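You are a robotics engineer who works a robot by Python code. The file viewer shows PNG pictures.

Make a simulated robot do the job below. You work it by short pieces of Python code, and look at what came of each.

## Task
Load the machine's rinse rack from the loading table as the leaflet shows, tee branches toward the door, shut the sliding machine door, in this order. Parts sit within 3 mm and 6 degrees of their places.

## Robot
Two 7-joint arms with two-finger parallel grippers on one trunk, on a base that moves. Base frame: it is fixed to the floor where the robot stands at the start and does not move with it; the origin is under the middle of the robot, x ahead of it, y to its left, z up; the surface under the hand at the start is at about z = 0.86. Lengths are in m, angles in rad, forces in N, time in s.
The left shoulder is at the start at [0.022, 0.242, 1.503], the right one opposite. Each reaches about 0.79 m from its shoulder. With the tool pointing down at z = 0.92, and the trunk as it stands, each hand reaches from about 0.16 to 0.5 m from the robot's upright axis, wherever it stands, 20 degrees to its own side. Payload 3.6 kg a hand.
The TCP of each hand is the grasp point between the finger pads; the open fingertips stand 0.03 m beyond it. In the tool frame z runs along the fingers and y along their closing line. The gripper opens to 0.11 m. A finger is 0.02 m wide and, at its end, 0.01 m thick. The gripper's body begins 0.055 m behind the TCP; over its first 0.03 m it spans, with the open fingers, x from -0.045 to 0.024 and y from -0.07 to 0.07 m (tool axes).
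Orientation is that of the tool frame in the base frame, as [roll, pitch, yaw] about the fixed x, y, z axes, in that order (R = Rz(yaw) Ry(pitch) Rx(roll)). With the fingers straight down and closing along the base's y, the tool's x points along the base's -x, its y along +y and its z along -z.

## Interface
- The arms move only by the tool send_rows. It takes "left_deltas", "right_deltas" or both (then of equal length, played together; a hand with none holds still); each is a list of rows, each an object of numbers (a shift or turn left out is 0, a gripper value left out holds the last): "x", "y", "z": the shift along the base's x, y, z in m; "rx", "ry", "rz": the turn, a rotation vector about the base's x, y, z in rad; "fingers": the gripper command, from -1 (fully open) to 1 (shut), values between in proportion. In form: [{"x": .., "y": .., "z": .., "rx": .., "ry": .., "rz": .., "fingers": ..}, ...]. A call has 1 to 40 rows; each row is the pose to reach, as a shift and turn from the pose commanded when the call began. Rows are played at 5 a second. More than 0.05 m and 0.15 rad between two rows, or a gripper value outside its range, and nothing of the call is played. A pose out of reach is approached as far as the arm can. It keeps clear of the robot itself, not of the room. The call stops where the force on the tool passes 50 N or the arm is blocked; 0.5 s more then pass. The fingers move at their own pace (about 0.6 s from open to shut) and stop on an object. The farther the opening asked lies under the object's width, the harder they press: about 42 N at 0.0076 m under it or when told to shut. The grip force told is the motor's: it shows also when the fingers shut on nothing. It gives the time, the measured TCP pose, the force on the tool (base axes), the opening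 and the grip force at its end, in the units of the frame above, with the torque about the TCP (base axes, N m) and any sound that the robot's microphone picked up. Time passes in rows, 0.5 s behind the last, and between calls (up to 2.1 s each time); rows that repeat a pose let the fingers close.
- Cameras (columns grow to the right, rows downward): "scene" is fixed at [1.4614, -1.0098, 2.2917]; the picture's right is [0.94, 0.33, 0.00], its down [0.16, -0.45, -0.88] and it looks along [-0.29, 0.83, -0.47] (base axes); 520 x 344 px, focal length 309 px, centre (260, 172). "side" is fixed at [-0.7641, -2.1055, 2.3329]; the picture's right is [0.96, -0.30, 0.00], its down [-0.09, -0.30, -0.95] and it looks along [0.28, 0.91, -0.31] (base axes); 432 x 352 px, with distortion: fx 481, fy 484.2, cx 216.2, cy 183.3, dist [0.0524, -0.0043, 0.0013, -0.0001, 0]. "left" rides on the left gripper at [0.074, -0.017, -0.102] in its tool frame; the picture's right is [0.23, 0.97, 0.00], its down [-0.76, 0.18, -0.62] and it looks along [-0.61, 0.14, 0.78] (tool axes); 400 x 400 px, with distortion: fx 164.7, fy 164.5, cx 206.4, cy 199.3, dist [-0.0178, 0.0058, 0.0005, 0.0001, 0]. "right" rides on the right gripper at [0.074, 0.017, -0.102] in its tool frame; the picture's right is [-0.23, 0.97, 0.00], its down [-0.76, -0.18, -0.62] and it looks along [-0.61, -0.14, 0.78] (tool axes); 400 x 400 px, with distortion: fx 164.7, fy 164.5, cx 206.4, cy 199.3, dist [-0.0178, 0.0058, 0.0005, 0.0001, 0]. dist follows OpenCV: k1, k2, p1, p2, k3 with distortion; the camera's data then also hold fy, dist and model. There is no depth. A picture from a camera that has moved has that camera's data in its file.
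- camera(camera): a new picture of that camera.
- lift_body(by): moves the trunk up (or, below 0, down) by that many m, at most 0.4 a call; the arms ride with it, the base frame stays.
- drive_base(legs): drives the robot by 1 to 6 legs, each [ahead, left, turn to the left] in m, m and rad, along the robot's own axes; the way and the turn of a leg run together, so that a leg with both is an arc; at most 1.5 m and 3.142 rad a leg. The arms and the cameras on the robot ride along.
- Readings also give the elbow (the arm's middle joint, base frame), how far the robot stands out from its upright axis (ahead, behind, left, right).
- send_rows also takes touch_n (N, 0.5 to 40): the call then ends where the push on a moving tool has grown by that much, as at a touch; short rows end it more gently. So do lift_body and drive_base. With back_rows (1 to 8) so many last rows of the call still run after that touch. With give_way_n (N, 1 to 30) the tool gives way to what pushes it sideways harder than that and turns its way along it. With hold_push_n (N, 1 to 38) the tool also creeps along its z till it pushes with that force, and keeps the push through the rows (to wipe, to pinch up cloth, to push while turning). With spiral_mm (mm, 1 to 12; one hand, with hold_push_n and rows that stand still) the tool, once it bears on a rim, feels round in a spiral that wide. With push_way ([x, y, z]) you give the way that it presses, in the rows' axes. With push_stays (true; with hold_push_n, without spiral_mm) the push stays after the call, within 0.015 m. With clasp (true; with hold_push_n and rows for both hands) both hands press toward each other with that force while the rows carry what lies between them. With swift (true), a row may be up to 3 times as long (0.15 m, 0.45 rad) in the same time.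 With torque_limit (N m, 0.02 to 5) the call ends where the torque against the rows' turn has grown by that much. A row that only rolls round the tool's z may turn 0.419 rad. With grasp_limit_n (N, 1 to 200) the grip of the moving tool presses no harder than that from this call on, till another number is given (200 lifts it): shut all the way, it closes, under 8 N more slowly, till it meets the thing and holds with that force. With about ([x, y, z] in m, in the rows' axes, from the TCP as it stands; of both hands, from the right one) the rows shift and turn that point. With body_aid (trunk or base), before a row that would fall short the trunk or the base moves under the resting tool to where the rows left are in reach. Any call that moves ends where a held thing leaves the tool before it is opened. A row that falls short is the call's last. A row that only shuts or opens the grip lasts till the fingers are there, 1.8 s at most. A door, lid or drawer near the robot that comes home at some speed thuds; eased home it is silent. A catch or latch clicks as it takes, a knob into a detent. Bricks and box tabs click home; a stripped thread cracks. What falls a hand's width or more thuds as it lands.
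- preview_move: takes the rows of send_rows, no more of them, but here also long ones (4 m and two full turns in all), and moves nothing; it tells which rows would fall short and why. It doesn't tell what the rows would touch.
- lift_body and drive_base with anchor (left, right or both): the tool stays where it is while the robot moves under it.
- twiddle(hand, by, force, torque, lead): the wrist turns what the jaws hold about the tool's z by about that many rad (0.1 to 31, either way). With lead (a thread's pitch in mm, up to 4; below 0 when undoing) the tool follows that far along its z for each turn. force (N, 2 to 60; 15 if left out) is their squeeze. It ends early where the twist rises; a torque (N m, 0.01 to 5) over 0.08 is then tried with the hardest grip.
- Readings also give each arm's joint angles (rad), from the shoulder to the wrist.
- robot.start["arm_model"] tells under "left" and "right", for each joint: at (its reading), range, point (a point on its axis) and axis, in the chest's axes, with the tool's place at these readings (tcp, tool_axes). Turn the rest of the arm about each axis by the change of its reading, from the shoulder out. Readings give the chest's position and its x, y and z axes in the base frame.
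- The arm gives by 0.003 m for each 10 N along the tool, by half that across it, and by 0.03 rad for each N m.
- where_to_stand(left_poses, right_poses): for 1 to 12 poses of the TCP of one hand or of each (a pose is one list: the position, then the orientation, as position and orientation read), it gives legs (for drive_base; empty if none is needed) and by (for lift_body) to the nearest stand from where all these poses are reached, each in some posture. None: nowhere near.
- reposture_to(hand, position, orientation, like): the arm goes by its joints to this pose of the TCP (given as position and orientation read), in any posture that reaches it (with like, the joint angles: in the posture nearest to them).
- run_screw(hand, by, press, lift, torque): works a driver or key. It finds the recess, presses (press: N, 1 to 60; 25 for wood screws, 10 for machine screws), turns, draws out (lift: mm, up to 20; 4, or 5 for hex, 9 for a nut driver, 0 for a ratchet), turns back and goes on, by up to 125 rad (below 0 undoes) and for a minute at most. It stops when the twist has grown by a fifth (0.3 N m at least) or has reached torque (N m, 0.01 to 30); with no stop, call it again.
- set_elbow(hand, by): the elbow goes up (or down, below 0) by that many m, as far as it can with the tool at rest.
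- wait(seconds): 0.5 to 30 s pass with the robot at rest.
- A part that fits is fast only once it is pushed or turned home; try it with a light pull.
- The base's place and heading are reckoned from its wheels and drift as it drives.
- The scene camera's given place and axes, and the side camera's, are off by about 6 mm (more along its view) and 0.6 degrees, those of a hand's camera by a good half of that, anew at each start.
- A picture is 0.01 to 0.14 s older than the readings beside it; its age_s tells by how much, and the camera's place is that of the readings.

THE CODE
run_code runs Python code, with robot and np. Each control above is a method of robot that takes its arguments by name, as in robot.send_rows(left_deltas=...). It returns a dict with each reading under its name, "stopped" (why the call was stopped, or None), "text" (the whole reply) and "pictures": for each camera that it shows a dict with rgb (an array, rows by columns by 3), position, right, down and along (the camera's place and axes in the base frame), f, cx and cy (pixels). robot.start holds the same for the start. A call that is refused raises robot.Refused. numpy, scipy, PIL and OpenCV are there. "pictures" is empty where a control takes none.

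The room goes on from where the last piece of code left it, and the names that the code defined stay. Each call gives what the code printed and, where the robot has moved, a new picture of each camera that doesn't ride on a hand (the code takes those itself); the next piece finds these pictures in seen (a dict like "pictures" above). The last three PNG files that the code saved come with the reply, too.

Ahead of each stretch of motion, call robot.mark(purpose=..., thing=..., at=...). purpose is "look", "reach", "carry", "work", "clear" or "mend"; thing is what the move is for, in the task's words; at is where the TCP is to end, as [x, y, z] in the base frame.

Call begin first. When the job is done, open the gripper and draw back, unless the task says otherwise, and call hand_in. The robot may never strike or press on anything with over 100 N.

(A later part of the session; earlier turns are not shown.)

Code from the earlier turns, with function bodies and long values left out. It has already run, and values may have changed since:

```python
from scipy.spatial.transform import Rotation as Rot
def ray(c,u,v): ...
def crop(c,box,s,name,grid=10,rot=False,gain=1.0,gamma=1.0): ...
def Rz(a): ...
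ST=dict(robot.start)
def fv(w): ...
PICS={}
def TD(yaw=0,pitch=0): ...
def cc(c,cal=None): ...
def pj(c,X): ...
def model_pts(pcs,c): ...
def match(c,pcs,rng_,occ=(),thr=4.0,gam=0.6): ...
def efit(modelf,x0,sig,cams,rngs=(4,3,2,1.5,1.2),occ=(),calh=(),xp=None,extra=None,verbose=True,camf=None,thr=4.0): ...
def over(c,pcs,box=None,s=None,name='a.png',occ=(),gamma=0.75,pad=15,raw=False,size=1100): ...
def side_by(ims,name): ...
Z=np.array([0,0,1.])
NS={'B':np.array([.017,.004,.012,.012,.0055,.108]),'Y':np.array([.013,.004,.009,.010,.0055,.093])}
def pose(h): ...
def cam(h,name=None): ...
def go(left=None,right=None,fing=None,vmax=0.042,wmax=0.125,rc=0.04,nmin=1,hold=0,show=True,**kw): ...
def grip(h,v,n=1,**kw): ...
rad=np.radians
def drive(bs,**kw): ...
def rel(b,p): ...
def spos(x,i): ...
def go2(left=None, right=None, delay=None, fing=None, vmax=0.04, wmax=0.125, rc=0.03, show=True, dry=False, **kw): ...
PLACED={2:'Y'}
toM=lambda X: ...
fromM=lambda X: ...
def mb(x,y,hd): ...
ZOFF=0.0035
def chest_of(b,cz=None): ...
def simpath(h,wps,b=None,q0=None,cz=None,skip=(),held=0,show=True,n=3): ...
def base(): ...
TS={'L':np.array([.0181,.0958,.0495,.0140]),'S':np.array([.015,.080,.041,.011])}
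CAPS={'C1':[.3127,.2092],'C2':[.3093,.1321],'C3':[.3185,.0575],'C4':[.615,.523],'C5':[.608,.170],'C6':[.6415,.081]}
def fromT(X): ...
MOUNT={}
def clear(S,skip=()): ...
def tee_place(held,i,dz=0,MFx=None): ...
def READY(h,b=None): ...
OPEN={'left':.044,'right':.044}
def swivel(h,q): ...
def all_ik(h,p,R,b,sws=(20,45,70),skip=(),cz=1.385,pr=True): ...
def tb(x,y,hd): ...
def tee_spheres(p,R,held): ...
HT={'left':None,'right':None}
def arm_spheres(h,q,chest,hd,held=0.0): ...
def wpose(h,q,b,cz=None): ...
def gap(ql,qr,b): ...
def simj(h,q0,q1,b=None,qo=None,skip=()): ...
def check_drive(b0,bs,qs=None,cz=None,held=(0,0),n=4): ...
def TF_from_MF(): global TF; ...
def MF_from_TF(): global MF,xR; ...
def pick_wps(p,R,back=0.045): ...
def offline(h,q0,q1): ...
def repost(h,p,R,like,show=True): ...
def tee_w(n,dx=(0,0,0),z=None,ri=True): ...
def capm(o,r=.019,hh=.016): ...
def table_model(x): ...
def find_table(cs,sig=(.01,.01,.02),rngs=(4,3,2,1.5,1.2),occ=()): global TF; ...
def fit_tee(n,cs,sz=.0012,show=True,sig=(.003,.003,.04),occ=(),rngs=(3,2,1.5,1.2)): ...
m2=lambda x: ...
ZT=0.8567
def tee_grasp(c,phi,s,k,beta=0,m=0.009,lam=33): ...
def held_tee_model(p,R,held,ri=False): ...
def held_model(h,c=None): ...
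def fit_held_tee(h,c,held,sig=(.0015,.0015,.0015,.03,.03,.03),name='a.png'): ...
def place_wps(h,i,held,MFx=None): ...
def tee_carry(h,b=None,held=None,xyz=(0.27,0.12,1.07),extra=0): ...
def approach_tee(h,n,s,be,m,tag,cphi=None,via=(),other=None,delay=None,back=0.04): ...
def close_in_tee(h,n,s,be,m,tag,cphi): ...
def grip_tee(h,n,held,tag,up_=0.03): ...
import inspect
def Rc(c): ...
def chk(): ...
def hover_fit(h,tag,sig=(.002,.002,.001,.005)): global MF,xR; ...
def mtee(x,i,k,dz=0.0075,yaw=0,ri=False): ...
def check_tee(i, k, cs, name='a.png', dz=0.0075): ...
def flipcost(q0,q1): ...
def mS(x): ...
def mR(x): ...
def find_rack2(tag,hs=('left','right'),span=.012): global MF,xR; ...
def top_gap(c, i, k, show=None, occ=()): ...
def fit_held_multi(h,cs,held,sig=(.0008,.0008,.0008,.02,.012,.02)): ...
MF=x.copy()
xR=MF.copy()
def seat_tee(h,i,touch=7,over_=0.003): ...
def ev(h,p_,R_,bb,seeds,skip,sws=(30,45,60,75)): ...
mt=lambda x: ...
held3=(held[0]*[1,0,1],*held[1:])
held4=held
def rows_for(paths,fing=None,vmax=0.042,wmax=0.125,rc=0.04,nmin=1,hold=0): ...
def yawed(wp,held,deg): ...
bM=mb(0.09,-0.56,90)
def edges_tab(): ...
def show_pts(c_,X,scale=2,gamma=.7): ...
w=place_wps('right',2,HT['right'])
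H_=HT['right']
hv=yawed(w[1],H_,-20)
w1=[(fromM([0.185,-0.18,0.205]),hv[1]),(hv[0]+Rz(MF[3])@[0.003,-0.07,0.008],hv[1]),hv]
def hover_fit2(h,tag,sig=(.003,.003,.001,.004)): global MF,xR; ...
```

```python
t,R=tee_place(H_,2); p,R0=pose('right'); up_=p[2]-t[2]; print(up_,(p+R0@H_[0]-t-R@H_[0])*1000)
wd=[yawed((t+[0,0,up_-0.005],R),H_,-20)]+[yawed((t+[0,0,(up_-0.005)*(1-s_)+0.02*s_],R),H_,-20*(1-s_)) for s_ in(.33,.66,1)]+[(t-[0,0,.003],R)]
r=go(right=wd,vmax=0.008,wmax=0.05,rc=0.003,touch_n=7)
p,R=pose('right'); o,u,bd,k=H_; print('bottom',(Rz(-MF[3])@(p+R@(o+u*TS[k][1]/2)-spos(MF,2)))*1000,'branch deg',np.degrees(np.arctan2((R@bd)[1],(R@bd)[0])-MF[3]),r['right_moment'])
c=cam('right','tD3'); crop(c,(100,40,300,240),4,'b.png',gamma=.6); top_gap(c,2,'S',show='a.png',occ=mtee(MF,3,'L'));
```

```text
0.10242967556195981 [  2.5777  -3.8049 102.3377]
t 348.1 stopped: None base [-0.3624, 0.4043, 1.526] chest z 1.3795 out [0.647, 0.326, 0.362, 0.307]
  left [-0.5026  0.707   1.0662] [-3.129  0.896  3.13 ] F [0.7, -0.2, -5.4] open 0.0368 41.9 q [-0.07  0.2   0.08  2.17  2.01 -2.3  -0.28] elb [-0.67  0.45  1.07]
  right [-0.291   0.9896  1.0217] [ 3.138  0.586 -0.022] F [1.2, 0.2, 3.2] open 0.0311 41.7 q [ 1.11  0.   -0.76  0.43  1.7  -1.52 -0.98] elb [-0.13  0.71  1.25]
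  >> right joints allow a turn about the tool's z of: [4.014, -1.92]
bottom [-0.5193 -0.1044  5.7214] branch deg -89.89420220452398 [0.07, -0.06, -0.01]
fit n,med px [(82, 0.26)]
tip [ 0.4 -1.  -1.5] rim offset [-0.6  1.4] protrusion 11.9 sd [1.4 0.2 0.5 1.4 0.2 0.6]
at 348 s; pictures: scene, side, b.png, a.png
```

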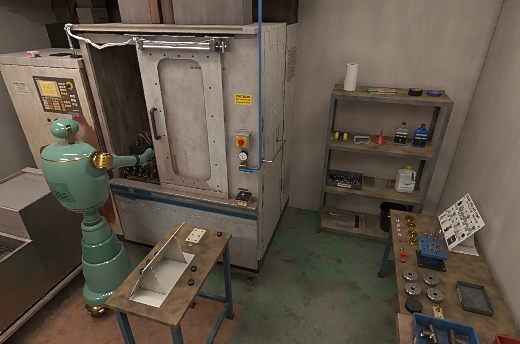

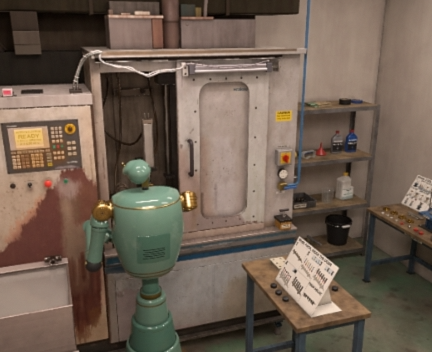

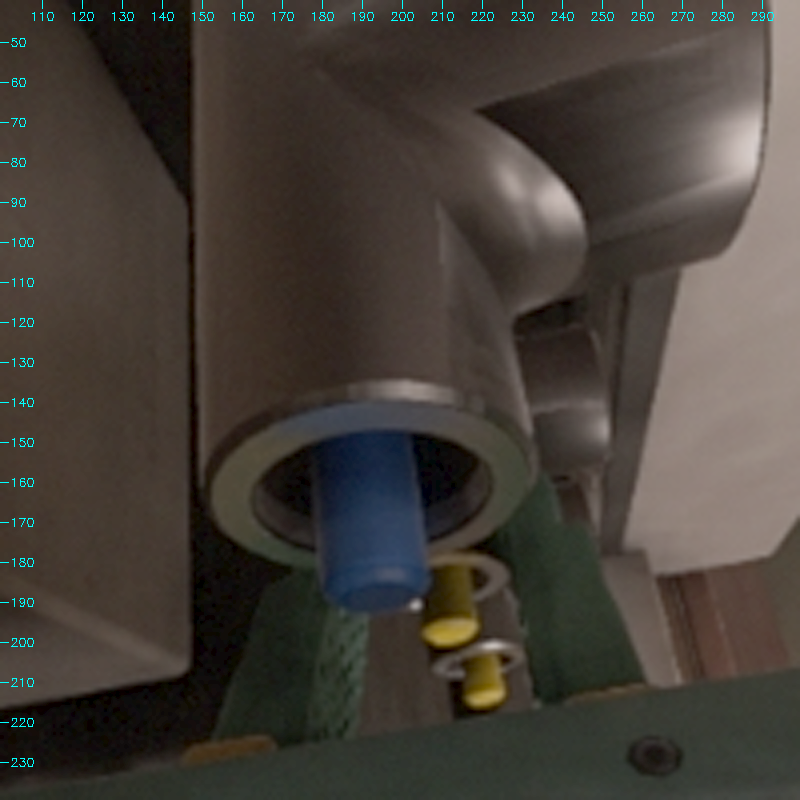

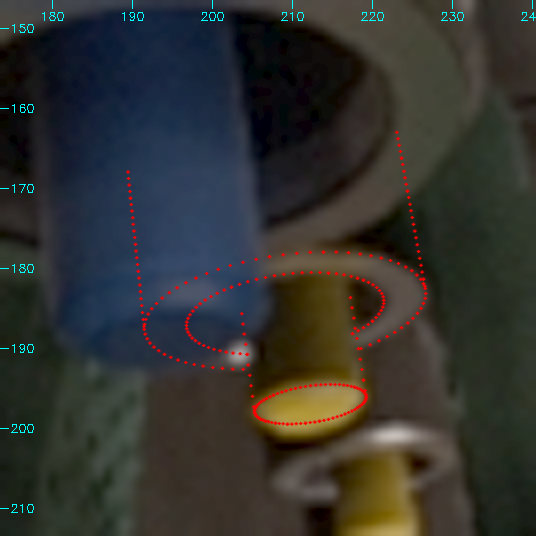

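```python
b=base(); hd=np.degrees(b[2]); pe=rel(b,(0.29,-0.23,1.07)); Re=TD(hd+10,70)
robot.mark(purpose='clear',thing='small tee',at=list(pe))
r=grip('right',fv(0.042)); OPEN['right']=r['right_opening']; MOUNT[2]='S'; HT['right']=None
c=cam('right','tD4'); side_by([top_gap(c,2,'S',occ=mtee(MF,3,'L')),crop(c,(170,110,260,220),5.5,None,gamma=.6)],'a.png')
p,R=pose('right'); rv=Rot.from_matrix(Re@R.T).as_rotvec(); fr=lambda t:Rot.from_rotvec(rv*t).as_matrix()@R; print(np.linalg.norm(rv))
wr=[(p+[0,-0.002,.055],R),(fromM([0.16,-0.07,0.185]),fr(.25)),(fromM([0.2,-0.2,0.18]),fr(.6)),(pe,Re)]
qR,em,o=simpath('right',wr,n=7); go2(right=wr,dry=True,vmax=0.036,wmax=0.14,rc=0.02)
bM=mb(0.25,-0.548,90); check_drive(b,[bM],{'left':ST['left_joint angles'],'right':qR},n=6)
w=place_wps('left',5,HT['left']); simpath('left',w,b=bM,n=6,skip=('noz6',))
```

```text
t 349.2 stopped: None base [-0.3624, 0.4044, 1.526] chest z 1.3789 out [0.649, 0.326, 0.362, 0.307]
  left [-0.5032  0.7075  1.065 ] [-3.128  0.898  3.131] F [-0.3, -0.3, -5.5] open 0.0368 41.4 q [-0.07  0.2   0.08  2.17  2.02 -2.3  -0.28] elb [-0.67  0.45  1.07]
  right [-0.2908  0.9914  1.024 ] [ 3.138  0.586 -0.022] F [0.5, -0.5, 0.1] open 0.0421 0.1 q [ 1.11  0.   -0.76  0.44  1.7  -1.53 -0.97] elb [-0.13  0.71  1.25]
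  >> right joints allow a turn about the tool's z of: [4.014, -1.92]
fit n,med px [(105, 0.26)]
tip [-0.4 -0.6 -0.8] rim offset [-0.6  1.1] protrusion 11.8 sd [1.2 0.2 0.5 1.3 0.2 0.6]
1.5306741268075825
right q [-0.76  0.42 -0.12  2.46 -0.16 -0.51  0.66] err 0.0001 lim 0.04 elb [-0.    0.24  1.15] [(0.01, 'fing', 'blk1', 0.05), (0.011, 'fing', 'tee3', 0.05), (0.023, 'fing', 'noz3', 0.09), (0.024, 'fing', 'blk3', 0.05), (0.033, 'body', 'plate', 0.05), (0.033, 'fore', 'door', 0.18), (0.039, 'fing', 'hose', 0.09)]
15 rows; arm gap (np.float64(0.19), 8) every row is in reach
drive [(0.057, 'L', 'wrist', 'cab', 0.64), (0.069, 'L', 'heldtee', 'sill', 1.0), (0.093, 'B', 'base', 'sill', 1.0), (0.098, 'R', 'fing', 'door', 1.0), (0.103, 'L', 'wrist', 'jambL', 1.0), (0.113, 'L', 'upper', 'tank', 0.0)]
left q [ 0.98 -0.27 -0.38  0.59  1.17 -1.58 -0.73] err 0.0001 lim 0.13 elb [-0.35  0.73  1.23] [(0.017, 'cam', 'noz4', 1.0), (0.024, 'body', 'plate', 1.0), (0.024, 'fing', 'blk3', 1.0), (0.034, 'heldtee', 'tee5', 0.89), (0.037, 'heldtee', 'sill', 1.0), (0.049, 'heldtee', 'door', 0.74)]
at 349 s; pictures: scene, side, a.png
```

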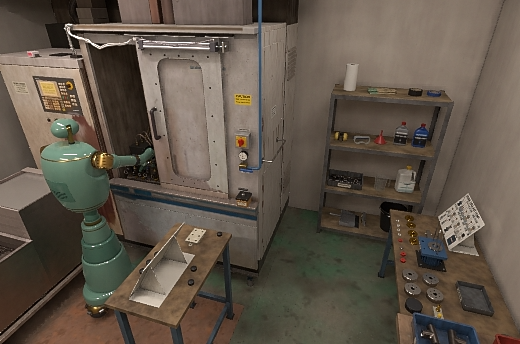

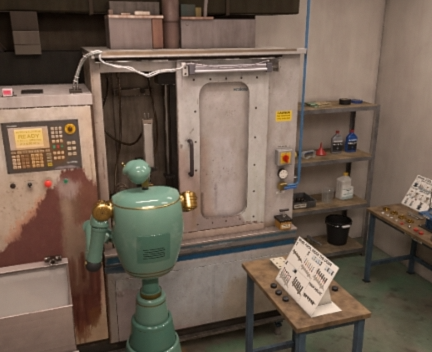

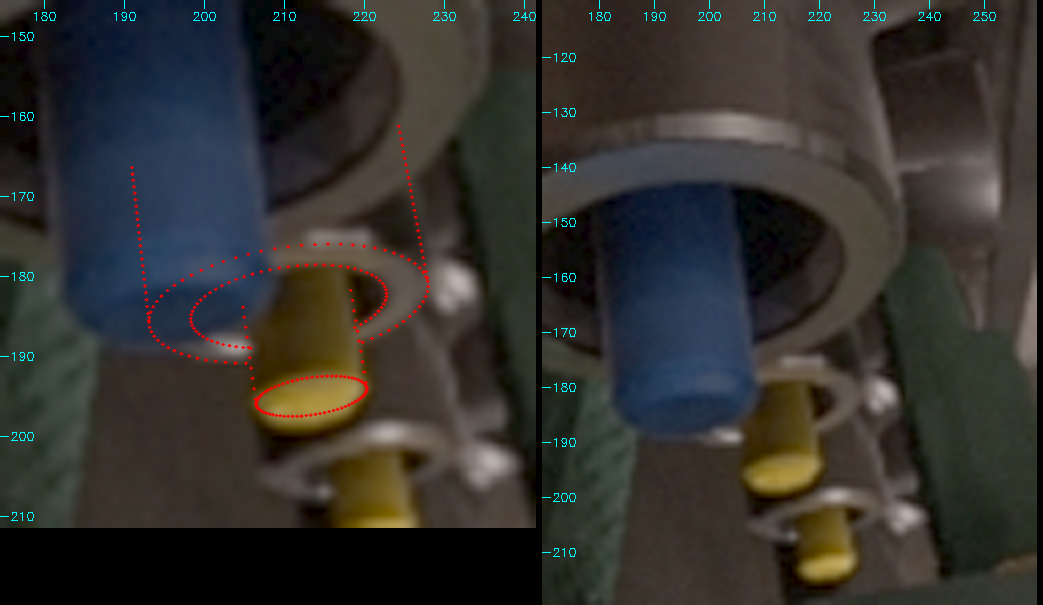

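```python
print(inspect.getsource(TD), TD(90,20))
for xyz,tl,dy in(((0.29,-0.22,1.05),20,15),((0.31,-0.22,1.03),20,20)):
    pe=rel(b,xyz); Re=TD(hd+dy,tl); rv=Rot.from_matrix(Re@R.T).as_rotvec(); fr=lambda t:Rot.from_rotvec(rv*t).as_matrix()@R; print(np.linalg.norm(rv))
    wr=[(p+[0,-0.002,.055],R),(fromM([0.16,-0.07,0.185]),fr(.25)),(fromM([0.2,-0.2,0.17]),fr(.6)),(pe,Re)]
    qR,em,o=simpath('right',wr,n=7); go2(right=wr,dry=True,vmax=0.036,wmax=0.14,rc=0.02)
    check_drive(b,[bM],{'left':ST['left_joint angles'],'right':qR},n=4)
```

```text
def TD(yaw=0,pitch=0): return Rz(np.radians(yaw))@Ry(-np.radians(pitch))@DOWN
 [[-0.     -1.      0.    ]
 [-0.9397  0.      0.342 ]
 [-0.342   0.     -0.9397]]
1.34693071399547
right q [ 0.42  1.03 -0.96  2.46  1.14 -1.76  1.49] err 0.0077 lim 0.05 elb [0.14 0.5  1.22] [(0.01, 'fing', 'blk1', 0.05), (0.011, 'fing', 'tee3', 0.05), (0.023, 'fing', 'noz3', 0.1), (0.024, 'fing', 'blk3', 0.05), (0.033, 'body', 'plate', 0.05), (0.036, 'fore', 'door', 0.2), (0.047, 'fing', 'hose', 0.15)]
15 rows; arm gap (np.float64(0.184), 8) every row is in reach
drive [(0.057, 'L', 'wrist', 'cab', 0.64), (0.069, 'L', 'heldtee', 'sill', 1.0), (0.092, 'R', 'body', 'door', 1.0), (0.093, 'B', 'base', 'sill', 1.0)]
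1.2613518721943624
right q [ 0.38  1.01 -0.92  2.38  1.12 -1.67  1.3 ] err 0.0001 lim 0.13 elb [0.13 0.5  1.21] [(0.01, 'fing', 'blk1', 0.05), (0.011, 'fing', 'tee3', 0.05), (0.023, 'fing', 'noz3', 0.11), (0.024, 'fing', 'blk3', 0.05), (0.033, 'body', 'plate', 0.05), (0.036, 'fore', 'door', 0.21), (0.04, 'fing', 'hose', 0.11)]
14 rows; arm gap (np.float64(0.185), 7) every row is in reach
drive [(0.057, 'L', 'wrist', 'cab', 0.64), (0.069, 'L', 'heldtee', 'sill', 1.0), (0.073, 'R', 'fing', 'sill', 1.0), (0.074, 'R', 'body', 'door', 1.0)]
at 349 s; pictures: scene, side
```

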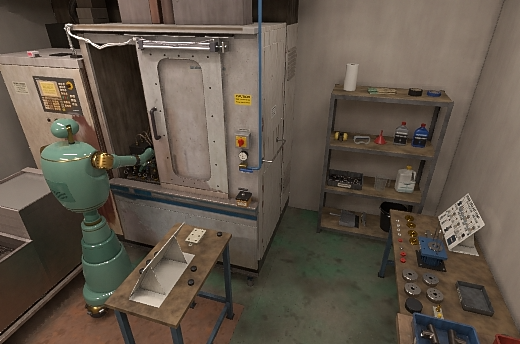

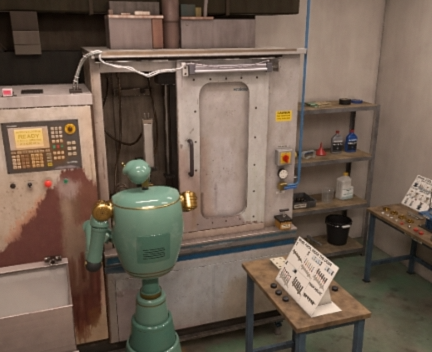

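```python
go2(right=wr,vmax=0.036,wmax=0.14,rc=0.02)
w=place_wps('left',5,HT['left']); robot.mark(purpose='carry',thing='large tee',at=list(w[-1][0]))
MF[1]-=0.004; xR=MF.copy(); bM=mb(0.25,-0.548,90)
r=drive([bM]); find_rack2('tD5',span=.006); print(toM(np.r_[base()[:2],0]),np.degrees(base()[2]-MF[3]))
w=place_wps('left',5,HT['left']); Rw=w[0][1]; p,R=pose('left')
Rh=Rot.from_rotvec(Rot.from_matrix(Rw@R.T).as_rotvec()*0.6).as_matrix()@R
w1=[(fromM([0.23,-0.17,0.215]),Rh),(w[1][0]+Rz(MF[3])@[-0.025,-0.06,0.008],Rw),w[1]]
simpath('left',w1,n=5,skip=('noz6',)); simpath('left',w1+w[2:],n=5,skip=('noz6',)); go2(left=w1+w[2:],dry=True,vmax=0.034)
```

```text
t 352.3 stopped: None base [-0.3625, 0.4044, 1.526] chest z 1.3788 out [0.353, 0.326, 0.362, 0.566]
  left [-0.5031  0.7072  1.0651] [-3.128  0.898  3.131] F [0.2, 0.1, -4.8] open 0.0368 41.9 q [-0.07  0.2   0.08  2.17  2.02 -2.3  -0.28] elb [-0.67  0.45  1.07]
  right [-0.1321  0.7105  1.0271] [-3.14   0.35  -1.259] F [0.6, 0.3, -0.6] open 0.0421 0.2 q [ 0.38  1.02 -0.94  2.37  1.09 -1.64  1.3 ] elb [0.13 0.49 1.21]
  >> right joints allow a turn about the tool's z of: [2.443, -4.538]
t 354.4 stopped: None base [-0.2137, 0.4258, 1.55] chest z 1.3807 out [0.353, 0.321, 0.363, 0.565]
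  left [-0.3563  0.7286  1.0645] [-3.128  0.897 -3.136] F [0.8, -0.5, -6.4] open 0.0368 41.7 q [-0.07  0.21  0.08  2.17  2.02 -2.3  -0.28] elb [-0.52  0.47  1.07]
  right [0.0124 0.738  1.0269] [-3.14   0.348 -1.238] F [-0.6, -1.3, -0.1] open 0.0421 0.1 q [ 0.38  1.01 -0.94  2.37  1.09 -1.64  1.3 ] elb [0.28 0.53 1.21]
[(275, array([-0.4435,  0.9834,  0.9278, -0.0089])), (275, array([-0.4435,  0.9835,  0.9278, -0.0091])), (275, array([-0.4435,  0.9835,  0.9278, -0.0091])), (275, array([-0.4435,  0.9834,  0.9278, -0.0088]))]
fit n,med px [(425, 0.35), (0, 0)]
rack [-0.4436  0.9831  0.9278 -0.0082] moved [-0.0675 -6.6541  0.8319 15.5149]
[ 0.2338 -0.5458 -0.9278] 89.25517693713088
left q [ 1.04 -0.28 -0.34  0.88  1.31 -1.96 -0.34] err 0.0001 lim 0.12 elb [-0.35  0.73  1.24] [(0.051, 'heldtee', 'blk3', 1.0), (0.051, 'heldtee', 'door', 0.93), (0.052, 'heldtee', 'plate', 1.0), (0.054, 'heldtee', 'noz5', 0.93), (0.061, 'wrist', 'cab', 0.07)]
left q [ 0.99 -0.29 -0.39  0.56  1.15 -1.54 -0.73] err 0.0001 lim 0.11 elb [-0.35  0.72  1.23] [(0.017, 'cam', 'noz4', 1.0), (0.024, 'body', 'plate', 1.0), (0.024, 'fing', 'blk3', 1.0), (0.034, 'heldtee', 'tee5', 0.89), (0.037, 'heldtee', 'sill', 1.0)]
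17 rows; arm gap (np.float64(0.12), 7) every row is in reach
at 354 s; pictures: scene, side, a.png
```

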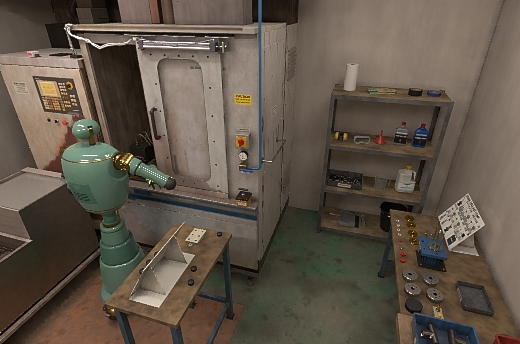

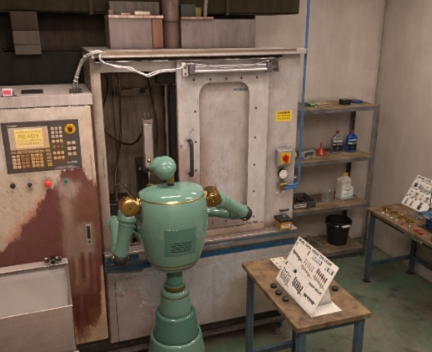

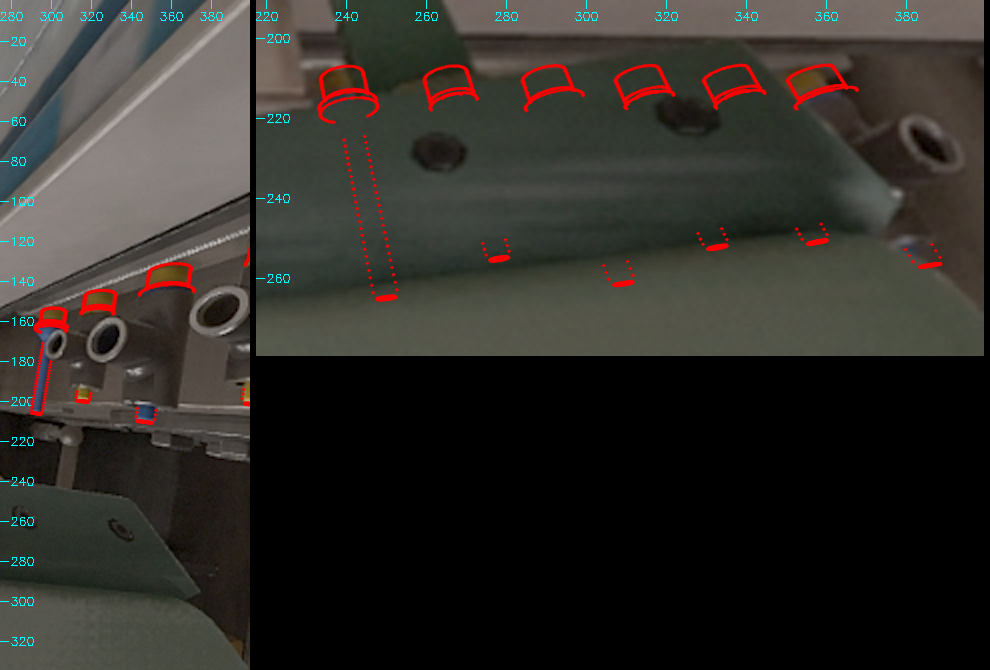

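```python
go2(left=w1,vmax=0.034,rc=0.03)
hover_fit2('left','tD6',sig=(.003,.003,.001,.008))
```

```text
t 358.5 stopped: None base [-0.2138, 0.4258, 1.55] chest z 1.3799 out [0.61, 0.321, 0.306, 0.566]
  left [-0.1215  0.9822  1.1569] [-3.141  0.585 -3.138] F [-0.3, 0.4, -5.2] open 0.0368 42.1 q [ 1.05 -0.25 -0.4   0.89  1.36 -1.93 -0.33] elb [-0.36  0.73  1.24]
  right [0.0131 0.7374 1.0282] [-3.14   0.348 -1.24 ] F [0.1, 0.3, -0.3] open 0.0421 0.1 q [ 0.38  1.02 -0.94  2.37  1.09 -1.64  1.3 ] elb [0.28 0.53 1.21]
  >> left joints allow a turn about the tool's z of: [2.618, -3.316]
swivel 13 [(0.049, 'blk3', 'heldtee'), (0.049, 'plate', 'heldtee'), (0.053, 'door', 'heldtee'), (0.127, 'blk2', 'wrist')]
[(72, array([ 3.4,  2.3, -0.5,  1.8])), (47, array([ 1.7, -0.5, -0.2,  9.1])), (47, array([ 1.5, -0.1, -0.1,  7.7])), (38, array([-1.4,  1.5, -0.2,  3.5])), (28, array([ 0.4, -1.3, -0.1, -3.8]))]
at 358 s; pictures: scene, side, a.png
```

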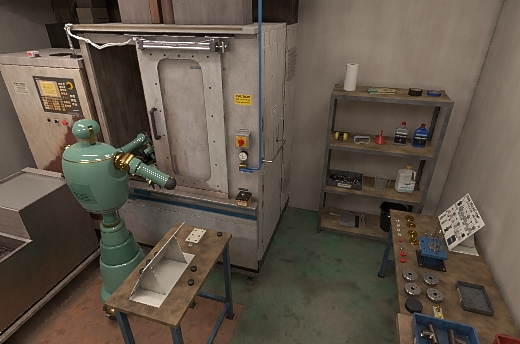

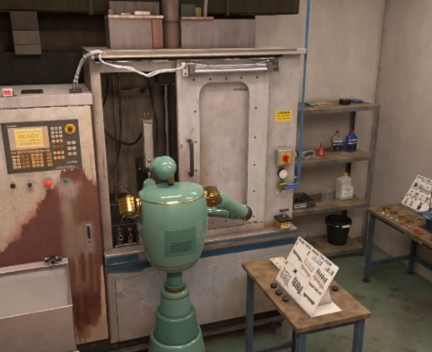

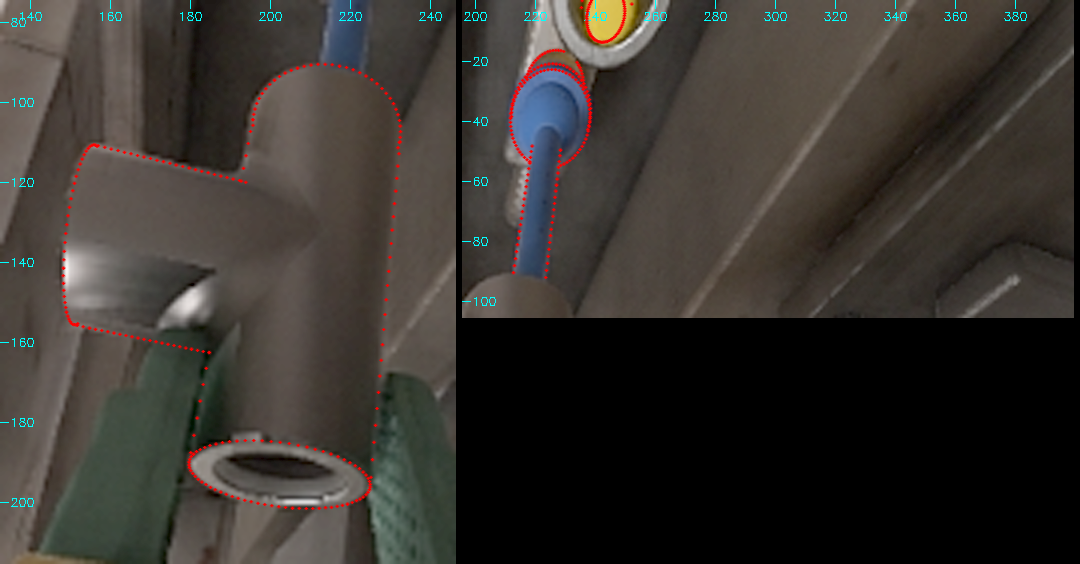

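```python
r=seat_tee('left',5)
c=cam('left','tD7'); crop(c,(120,20,320,220),4,'b.png',gamma=.6); top_gap(c,5,'L',show='a.png',occ=mtee(MF,4,'S'));
```

```text
offset mm [ -4.1992  -2.3332 120.343 ] turn deg [ 0.03  0.13 -0.16]
t 364.1 stopped: None base [-0.2138, 0.4258, 1.55] chest z 1.3801 out [0.613, 0.321, 0.308, 0.566]
  left [-0.1166  0.9831  1.034 ] [3.135 0.583 3.134] F [0.3, 1.0, 0.8] open 0.0368 42.2 q [ 1.04 -0.29 -0.44  0.47  1.19 -1.48 -0.78] elb [-0.35  0.73  1.24]
  right [0.0129 0.7369 1.0284] [-3.14   0.348 -1.238] F [-0.4, -0.6, 0.5] open 0.0421 0.0 q [ 0.38  1.02 -0.94  2.37  1.09 -1.64  1.3 ] elb [0.28 0.53 1.21]
  >> left joints allow a turn about the tool's z of: [2.269, -3.84]
tee bottom vs socket top mm [-0.2432  0.577   5.4428] axis [ 0.0007  0.0045 -1.    ] moment [0.08, 0.02, 0.04]
fit n,med px [(100, 0.21)]
tip [-0.7  0.8 -1. ] rim offset [ 0.5 -0.8] protrusion 12.3 sd [1.2 0.2 0.4 1.2 0.3 0.4]
at 364 s; pictures: scene, side, b.png, a.png
```

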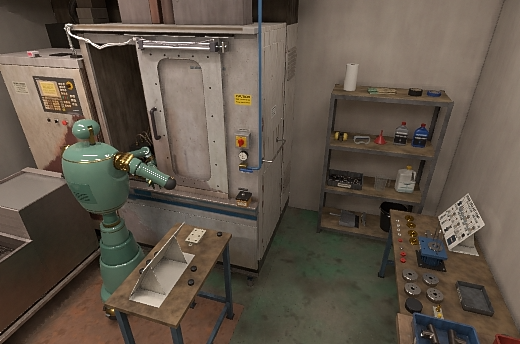

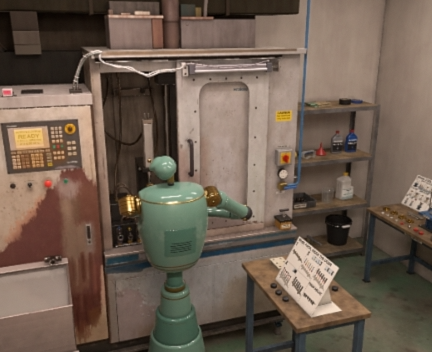

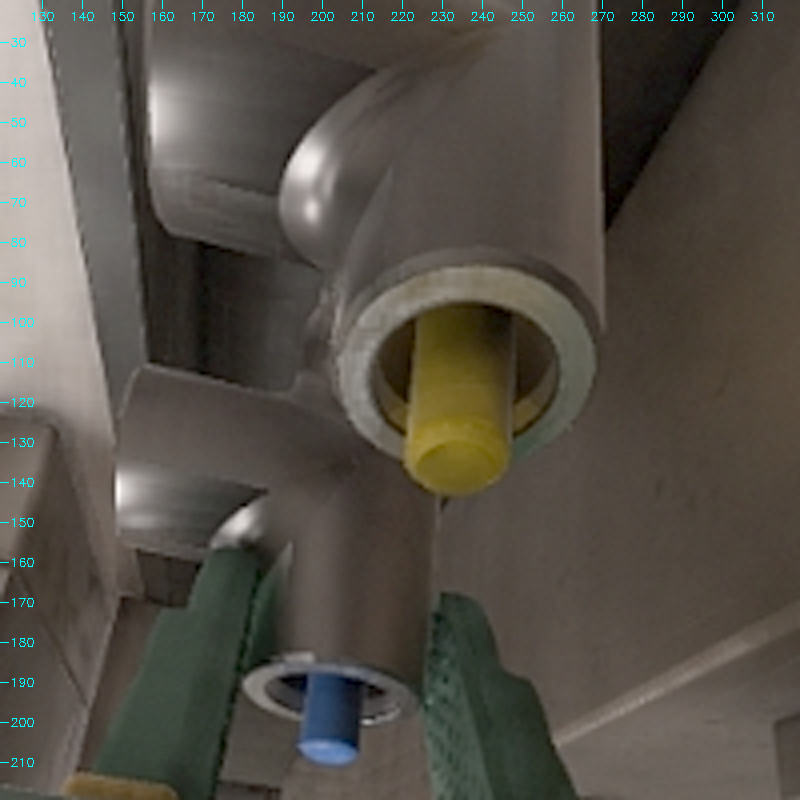

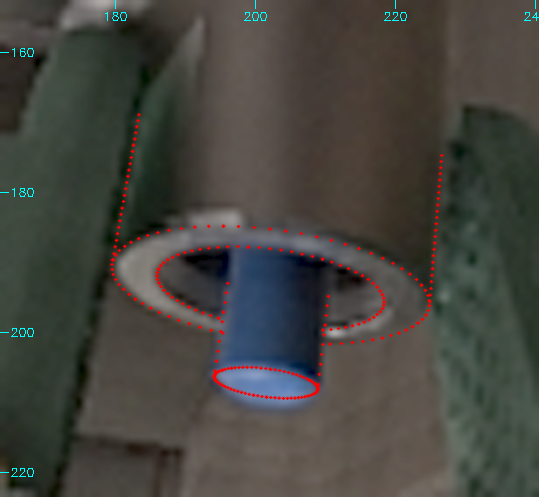

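```python
robot.mark(purpose='clear',thing='large tee',at=list(rel(base(),(0.31,0.2,1.04))))
r=grip('left',fv(0.050)); OPEN['left']=r['left_opening']; MOUNT[5]='L'; HT['left']=None
c=cam('left','tD8'); top_gap(c,5,'L',occ=mtee(MF,4,'S'))
side_by([crop(PICS['tC4'],(160,60,210,110),10,None,gamma=.5),crop(PICS['tB7h'],(222,62,272,112),10,None,gamma=.5),crop(PICS['tB3'],(190,10,240,60),10,None,gamma=.5)],'a.png')
print(list(PICS))
```

```text
t 365.1 stopped: None base [-0.2138, 0.4258, 1.55] chest z 1.38 out [0.613, 0.321, 0.308, 0.566]
  left [-0.1181  0.9839  1.0352] [3.138 0.584 3.135] F [-0.1, -0.2, 0.2] open 0.0502 0.1 q [ 1.04 -0.29 -0.44  0.48  1.2  -1.48 -0.78] elb [-0.35  0.73  1.24]
  right [0.0129 0.737  1.0283] [-3.14   0.348 -1.238] F [0.4, -0.5, 0.1] open 0.0421 0.1 q [ 0.38  1.02 -0.94  2.37  1.09 -1.64  1.3 ] elb [0.28 0.53 1.21]
  >> left joints allow a turn about the tool's z of: [2.269, -3.84]
fit n,med px [(110, 0.35)]
tip [-1.4  1.  -1.5] rim offset [ 0.5 -0.5] protrusion 9.8 sd [1.1 0.2 0.3 1.1 0.2 0.4]
['leaf', 'L1', 'L2', 'L3', 'L4', 'L5', 'R1', 'R2', 'R3a', 'R3b', 'R4', 'L6', 'R6', 'L7', 'L8', 'L9', 'L10', 'R7', 'R8', 'L11', 'R9', 'L12', 'L13', 'R13', 'L14', 'L15a', 'L15b', 'R14', 'R15a', 'R15b', 'M2l', 'M2r', 'N2l', 'N2b', 'N5r', 'N5b', 'R20', 'L20', 'L21', 'R21', 'L22', 'L23a', 'L23b', 'R22', 'R23a', 'R23b', 'M3l', 'M3r', 'N1l', 'N1r', 'N1b', 'N1br', 'N6r', 'N6l', 'R30', 'L30', 'A_l', 'A_r', 'T1a', 'T1b', 'T1c', 'T1d', 'T1e', 'T2a', 'T2b', 'T2c', 'T2g', 'T2h', 'rc0', 'tAl', 'tAr', 'tA1', 'tA2', 'tA3', 'tA4', 'tA5', 'tA6', 'tA7', 'tA8', 'tA9', 'tA10', 'tBl', 'tBr', 'tB1', 'tB2', 'tB3', 'tB4g', 'tB4h', 'tB5', 'tB6', 'tB7g', 'tB7h', 'tB8l', 'tB8r', 'tB9', 'tB10', 'tB11', 'tB12', 'tB13', 'tB14', 'tCl', 'tCr', 'tC1', 'tC2', 'tC3g', 'tC3h', 'tC4', 'tC5',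 'tC6g', 'tC6h', 'tD0l', 'tD0r', 'tD1l', 'tD1r', 'tD2', 'tD3', 'tD4', 'tD5l', 'tD5r', 'tD6', 'tD7', 'tD8']
at 365 s; pictures: scene, side, a.png
```

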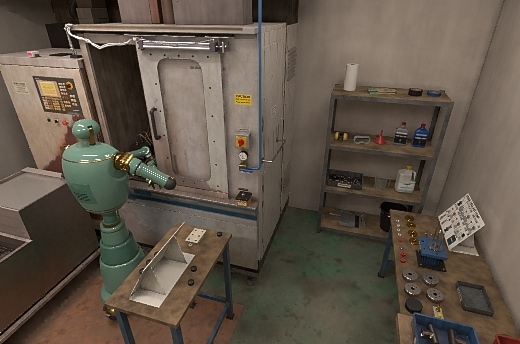

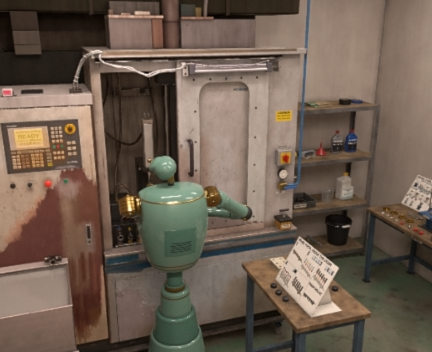

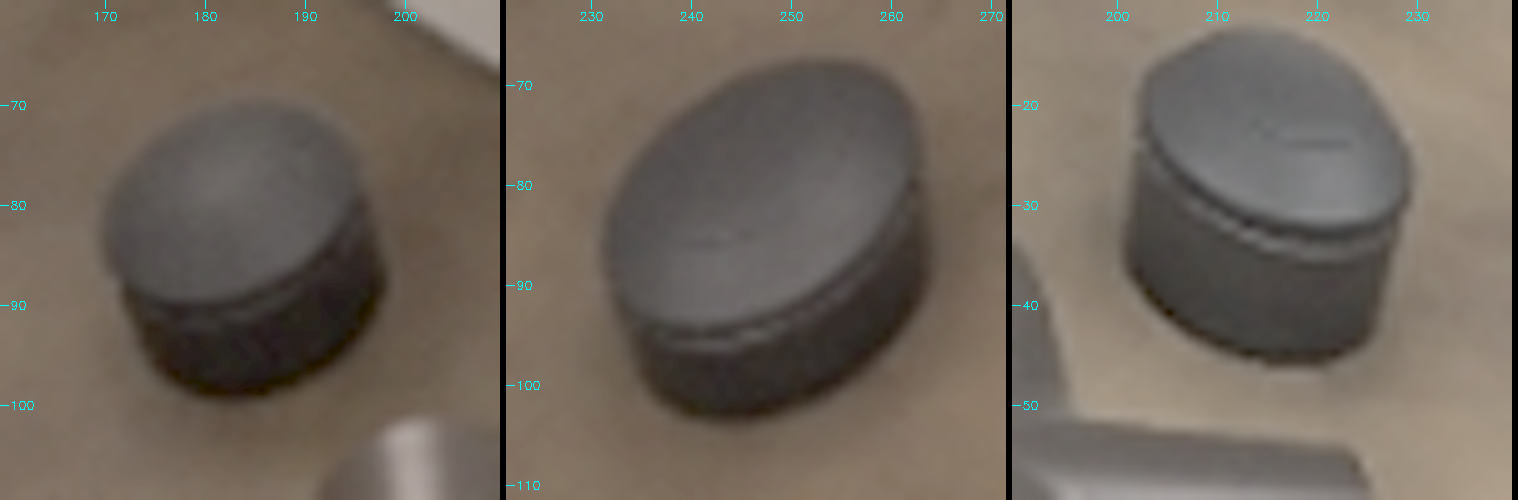

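```python
def capf(o,r,hh,rim=True,ax=Z):
    o=np.array(o,float); return [(o,ax,0,hh,r,r,'s01' if rim else 's0')]
ims=[]
for nm,uv in(('tC4',(184,85)),('tC6h',(183,102)),('tB7h',(247,85)),('tB3',(215,29)),('tB5',(236,70))):
    c_=PICS[nm]; o_,d_=ray(cc(c_),*uv); X=o_+d_*(ZT+.009-o_[2])/d_[2]
    m_=lambda x:capf([x[0],x[1],ZT+x[4]],x[2],x[3])
    x,sd=efit(m_,[X[0],X[1],.0185,.018,0.0005],[.005,.005,.002,.003,.0007],[c_],rngs=(4,3,2,1.5,1.2),occ=()); print(nm,x,sd*1000); ims.append(over(c_,m_(x),name=None,size=330,gamma=.6,pad=6))
side_by(ims,'a.png')
side_by([crop(PICS['tD7'],(170,160,240,220),8,None,gamma=.6),crop(PICS['tD8'],(170,160,240,220),8,None,gamma=.6)],'b.png')
c_=PICS['leaf']; print(c_['rgb'].shape); crop(c_,(0,0,400,400),3,'c.png',gamma=1);
```

```text
fit n,med px [(80, 0.07)]
tC4 [0.5996 0.1419 0.0186 0.0157 0.0005] [0.4447 0.9311 0.1536 0.3123 0.6865]
fit n,med px [(73, 0.19)]
tC6h [0.5992 0.141  0.0186 0.0156 0.0004] [0.4235 0.9433 0.1827 0.5875 0.6906]
fit n,med px [(79, 0.12)]
tB7h [0.6342 0.0587 0.0189 0.0155 0.0005] [0.2006 0.8153 0.1354 0.325  0.6909]
fit n,med px [(77, 0.11)]
tB3 [0.6359 0.0572 0.0186 0.016  0.0004] [0.1525 1.431  0.1508 0.239  0.6718]
fit n,med px [(80, 0.09)]
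tB5 [0.6343 0.0582 0.0187 0.0156 0.0004] [0.2311 0.9286 0.1313 0.2983 0.6882]
(400, 400, 3)
at 365 s; pictures: a.png, b.png, c.png
```

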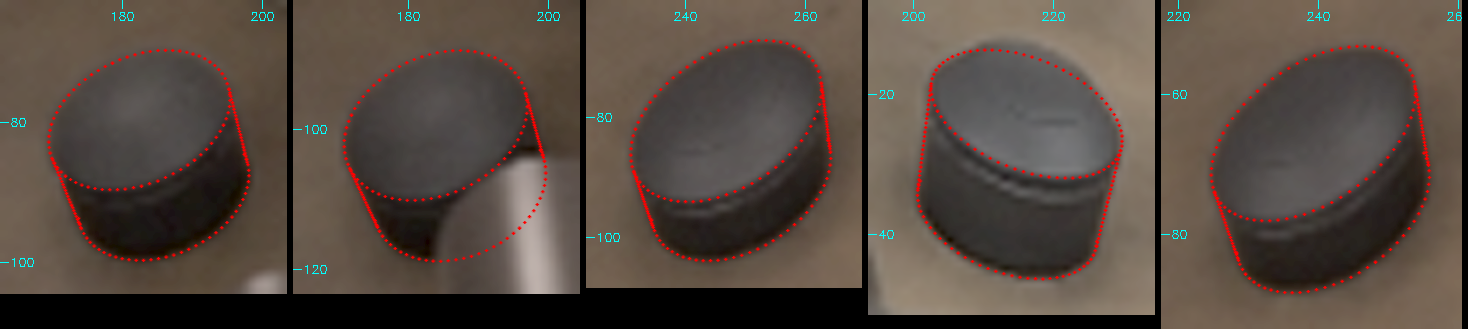

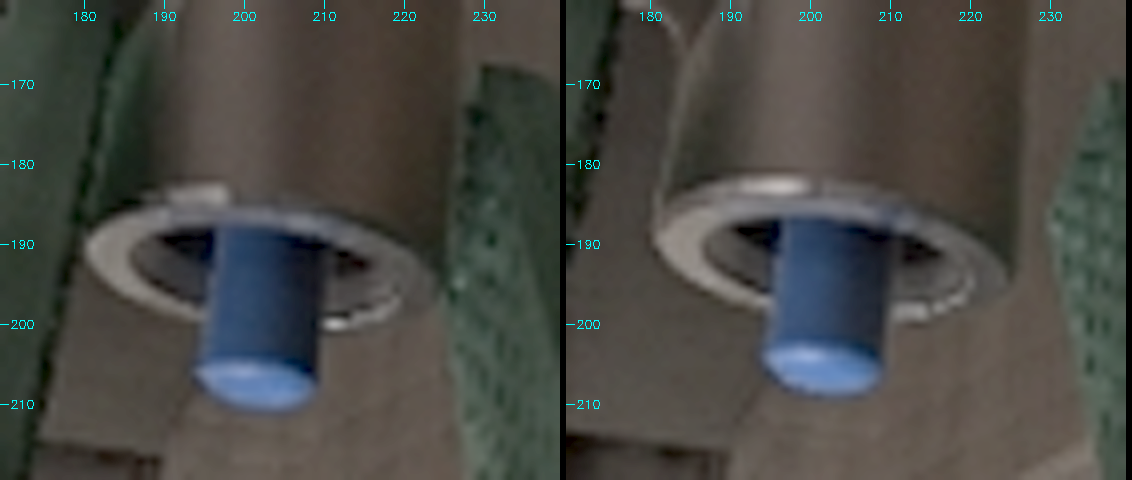

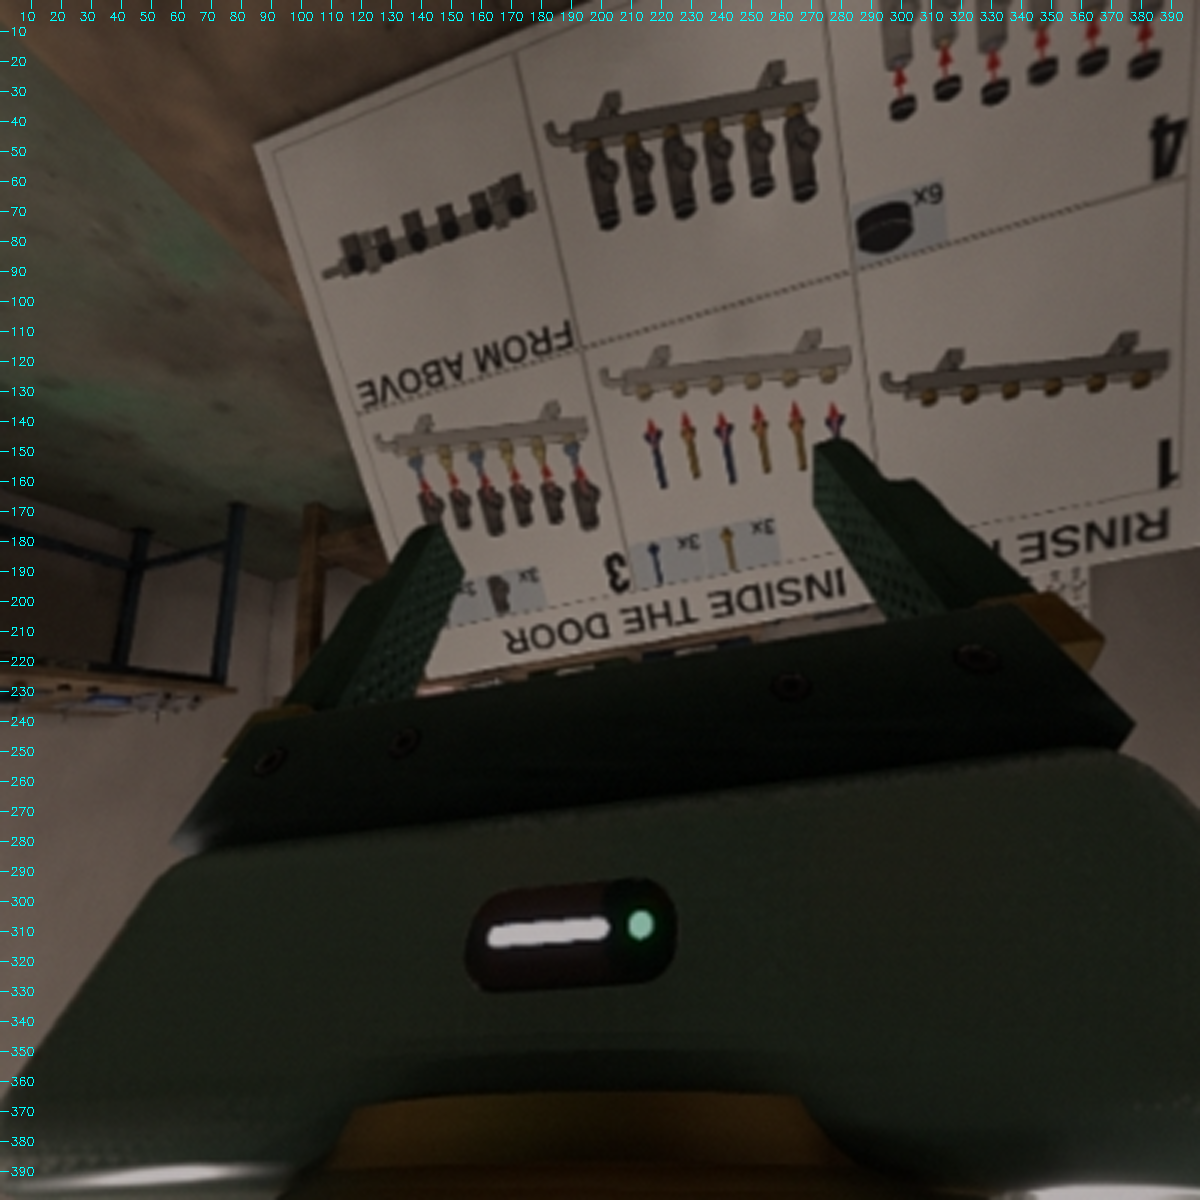

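```python
CR,CH=0.0187,0.0157
def cap_grasp(c,yaw,tl=15,gap_=0.003):
    # c: centre of the cap's underside; the lowest corner of the fingertips stays gap_ above it
    R=TD(yaw,tl); t=rad(tl); dz=0.03*np.cos(t)+0.0105*np.sin(t)+gap_
    zt=(dz-0.0105)/np.cos(t); A=np.array(c)+[0,0,0.0105]; p=A-R[:,2]*zt
    return p,R,(R.T@(np.array(c)-p),R.T@Z)
def cap_c(n): return fromT([*CAPS[n],ZT])
def cap_seat(i): return spos(MF,i)+[0,0,0.0065+TS[MOUNT[i]][1]]
def cap_tip(i): return spos(MF,i)+[0,0,ZOFF-0.001+NS[PLACED[i]][5]]
def TRAVEL(h,b=None,z=1.04):
    b=base() if b is None else b; sg=1 if h=='left' else -1; return rel(b,(0.31,sg*0.2,z)),TD(np.degrees(b[2])-sg*20,18)
MF[1]-=0.002; TF_from_MF(); b=base(); p,R=pose('left'); pe,Re=TRAVEL('left'); rv=Rot.from_matrix(Re@R.T).as_rotvec(); fr=lambda t:Rot.from_rotvec(rv*t).as_matrix()@R
wl=[(p+[0,0,.06],R),(fromM([0.30,-0.075,0.19]),fr(.2)),(fromM([0.2,-0.19,0.17]),fr(.55)),(pe,Re)]
qL,em,o=simpath('left',wl,n=6); go2(left=wl,dry=True,vmax=0.036,wmax=0.14,rc=0.02)
qs={'left':qL,'right':ST['right_joint angles']}; bD=tb(-0.09,0.13,0)
for st in([bD],[tb(-0.2,0.22,50),bD]): check_drive(b,st,qs,n=6)
svO=dict(OPEN); OPEN['left']=OPEN['right']=0.05
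for h,n,yw in(('left','C1',-20),('right','C3',20)):
    pc_,Rc_,hc=cap_grasp(cap_c(n),np.degrees(bD[2])+yw); q_,_,_=simpath(h,[(pc_+[0,0,.05],Rc_),(pc_,Rc_)],b=bD,q0=qs[h],skip=(n,),n=4); print(hc)
for h,i,yw in(('right',0,110),('right',1,105),('right',2,105),('left',3,75),('left',4,75),('left',5,70)):
    pc_,Rc_,hc=cap_grasp(cap_seat(i),np.degrees(MF[3])+yw); print(i,end=' ')
    simpath(h,[(pc_+Rz(MF[3])@[0.03*np.sign(2.5-i),-.12,.06],Rc_),(pc_+[0,0,.03],Rc_),(pc_,Rc_)],b=mb(0.17,-0.56,90),q0=qs[h],skip=('noz%d'%(i+1),'tee%d'%(i+1)),n=4)
OPEN.update(svO)
```

```text
left q [-0.06  0.28 -0.23  2.38  1.2  -2.42  1.01] err 0.0001 lim 0.13 elb [-0.53  0.47  1.07] [(0.008, 'fing', 'tee6', 0.05), (0.019, 'fing', 'blk3', 0.05), (0.028, 'fing', 'plate', 0.05), (0.03, 'fing', 'noz6', 0.16), (0.059, 'fing', 'door', 0.21), (0.079, 'fing', 'sill', 1.0)]
16 rows; arm gap (np.float64(0.136), 6) every row is in reach
drive [(0.051, 'R', 'body', 'gusB4', 0.64), (0.071, 'R', 'fing', 'sill', 0.0), (0.072, 'L', 'fing', 'sill', 0.14), (0.077, 'R', 'body', 'door', 0.0), (0.09, 'R', 'fing', 'leaf2', 0.57), (0.092, 'B', 'base', 'sill', 0.0)]
drive [(0.071, 'R', 'fing', 'sill', 0.0), (0.077, 'R', 'body', 'door', 0.0), (0.079, 'L', 'fing', 'sill', 0.0), (0.092, 'B', 'base', 'sill', 0.0), (0.101, 'R', 'upper', 'gusB4', 0.57), (0.106, 'L', 'body', 'jambL', 0.0)]
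left q [ 0.23  0.12 -0.62  1.57  0.66 -1.69  0.79] err 0.0 lim 0.21 elb [0.05 0.39 1.08] [(0.004, 'fing', 'table', 1.0), (0.021, 'fing', 'C2', 1.0), (0.025, 'fing', 'leaf0', 0.9)]
(array([0.0027, 0.    , 0.0352]), array([-0.2588,  0.    , -0.9659]))
right q [ 0.55  0.34 -1.13  1.53  0.9  -1.53  1.12] err 0.0 lim 0.21 elb [ 0.1  -0.19  1.12] [(0.004, 'fing', 'table', 1.0), (0.019, 'fing', 'C2', 1.0), (0.019, 'fing', 'leaf0', 0.9), (0.074, 'body', 'gusA3', 0.6)]
(array([0.0027, 0.    , 0.0352]), array([-0.2588,  0.    , -0.9659]))
0 right q [ 1.43 -0.35 -1.86  0.57  1.86 -1.32  1.1 ] err 0.0596 lim 0.05 elb [-0.16  0.72  1.32] [(0.016, 'body', 'jambL', 0.81), (0.02, 'fing', 'noz2', 1.0), (0.03, 'fing', 'blk1', 1.0), (0.04, 'body', 'wallL', 0.86)]
1 right q [ 1.3  -0.36 -1.57  0.47  1.58 -1.36  1.01] err 0.0043 lim 0.05 elb [-0.17  0.72  1.29] [(0.015, 'fing', 'tee1', 1.0), (0.021, 'fing', 'blk1', 1.0), (0.034, 'body', 'hose', 1.0), (0.045, 'fing', 'blk3', 1.0)]
2 right q [ 1.06 -0.12 -1.04  0.89  1.16 -1.69  1.09] err 0.0 lim 0.17 elb [-0.09  0.72  1.23] [(0.013, 'fing', 'tee4', 1.0), (0.033, 'fing', 'blk1', 1.0), (0.036, 'fing', 'blk3', 1.0), (0.046, 'body', 'hose', 1.0)]
3 left q [ 0.98 -0.19 -0.78  0.93  0.99 -1.84  1.05] err 0.0001 lim 0.05 elb [-0.44  0.71  1.22] [(0.027, 'fing', 'tee3', 1.0), (0.038, 'fing', 'blk3', 1.0), (0.039, 'fing', 'noz3', 0.94), (0.05, 'fing', 'plate', 1.0)]
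4 left q [ 1.29 -0.37 -1.53  0.43  1.55 -1.37  0.99] err 0.003 lim 0.03 elb [-0.37  0.72  1.29] [(0.011, 'fing', 'tee4', 1.0), (0.038, 'fing', 'blk3', 1.0), (0.052, 'fing', 'plate', 1.0), (0.082, 'body', 'cab', 0.06)]
5 left q [ 1.37 -0.37 -1.67  0.59  1.68 -1.39  1.1 ] err 0.0451 lim 0.03 elb [-0.37  0.72  1.31] [(0.02, 'body', 'door', 0.8), (0.021, 'fing', 'noz5', 1.0), (0.067, 'fing', 'blk3', 1.0), (0.072, 'fing', 'plate', 0.95)]
at 365 s; pictures: scene, side
```

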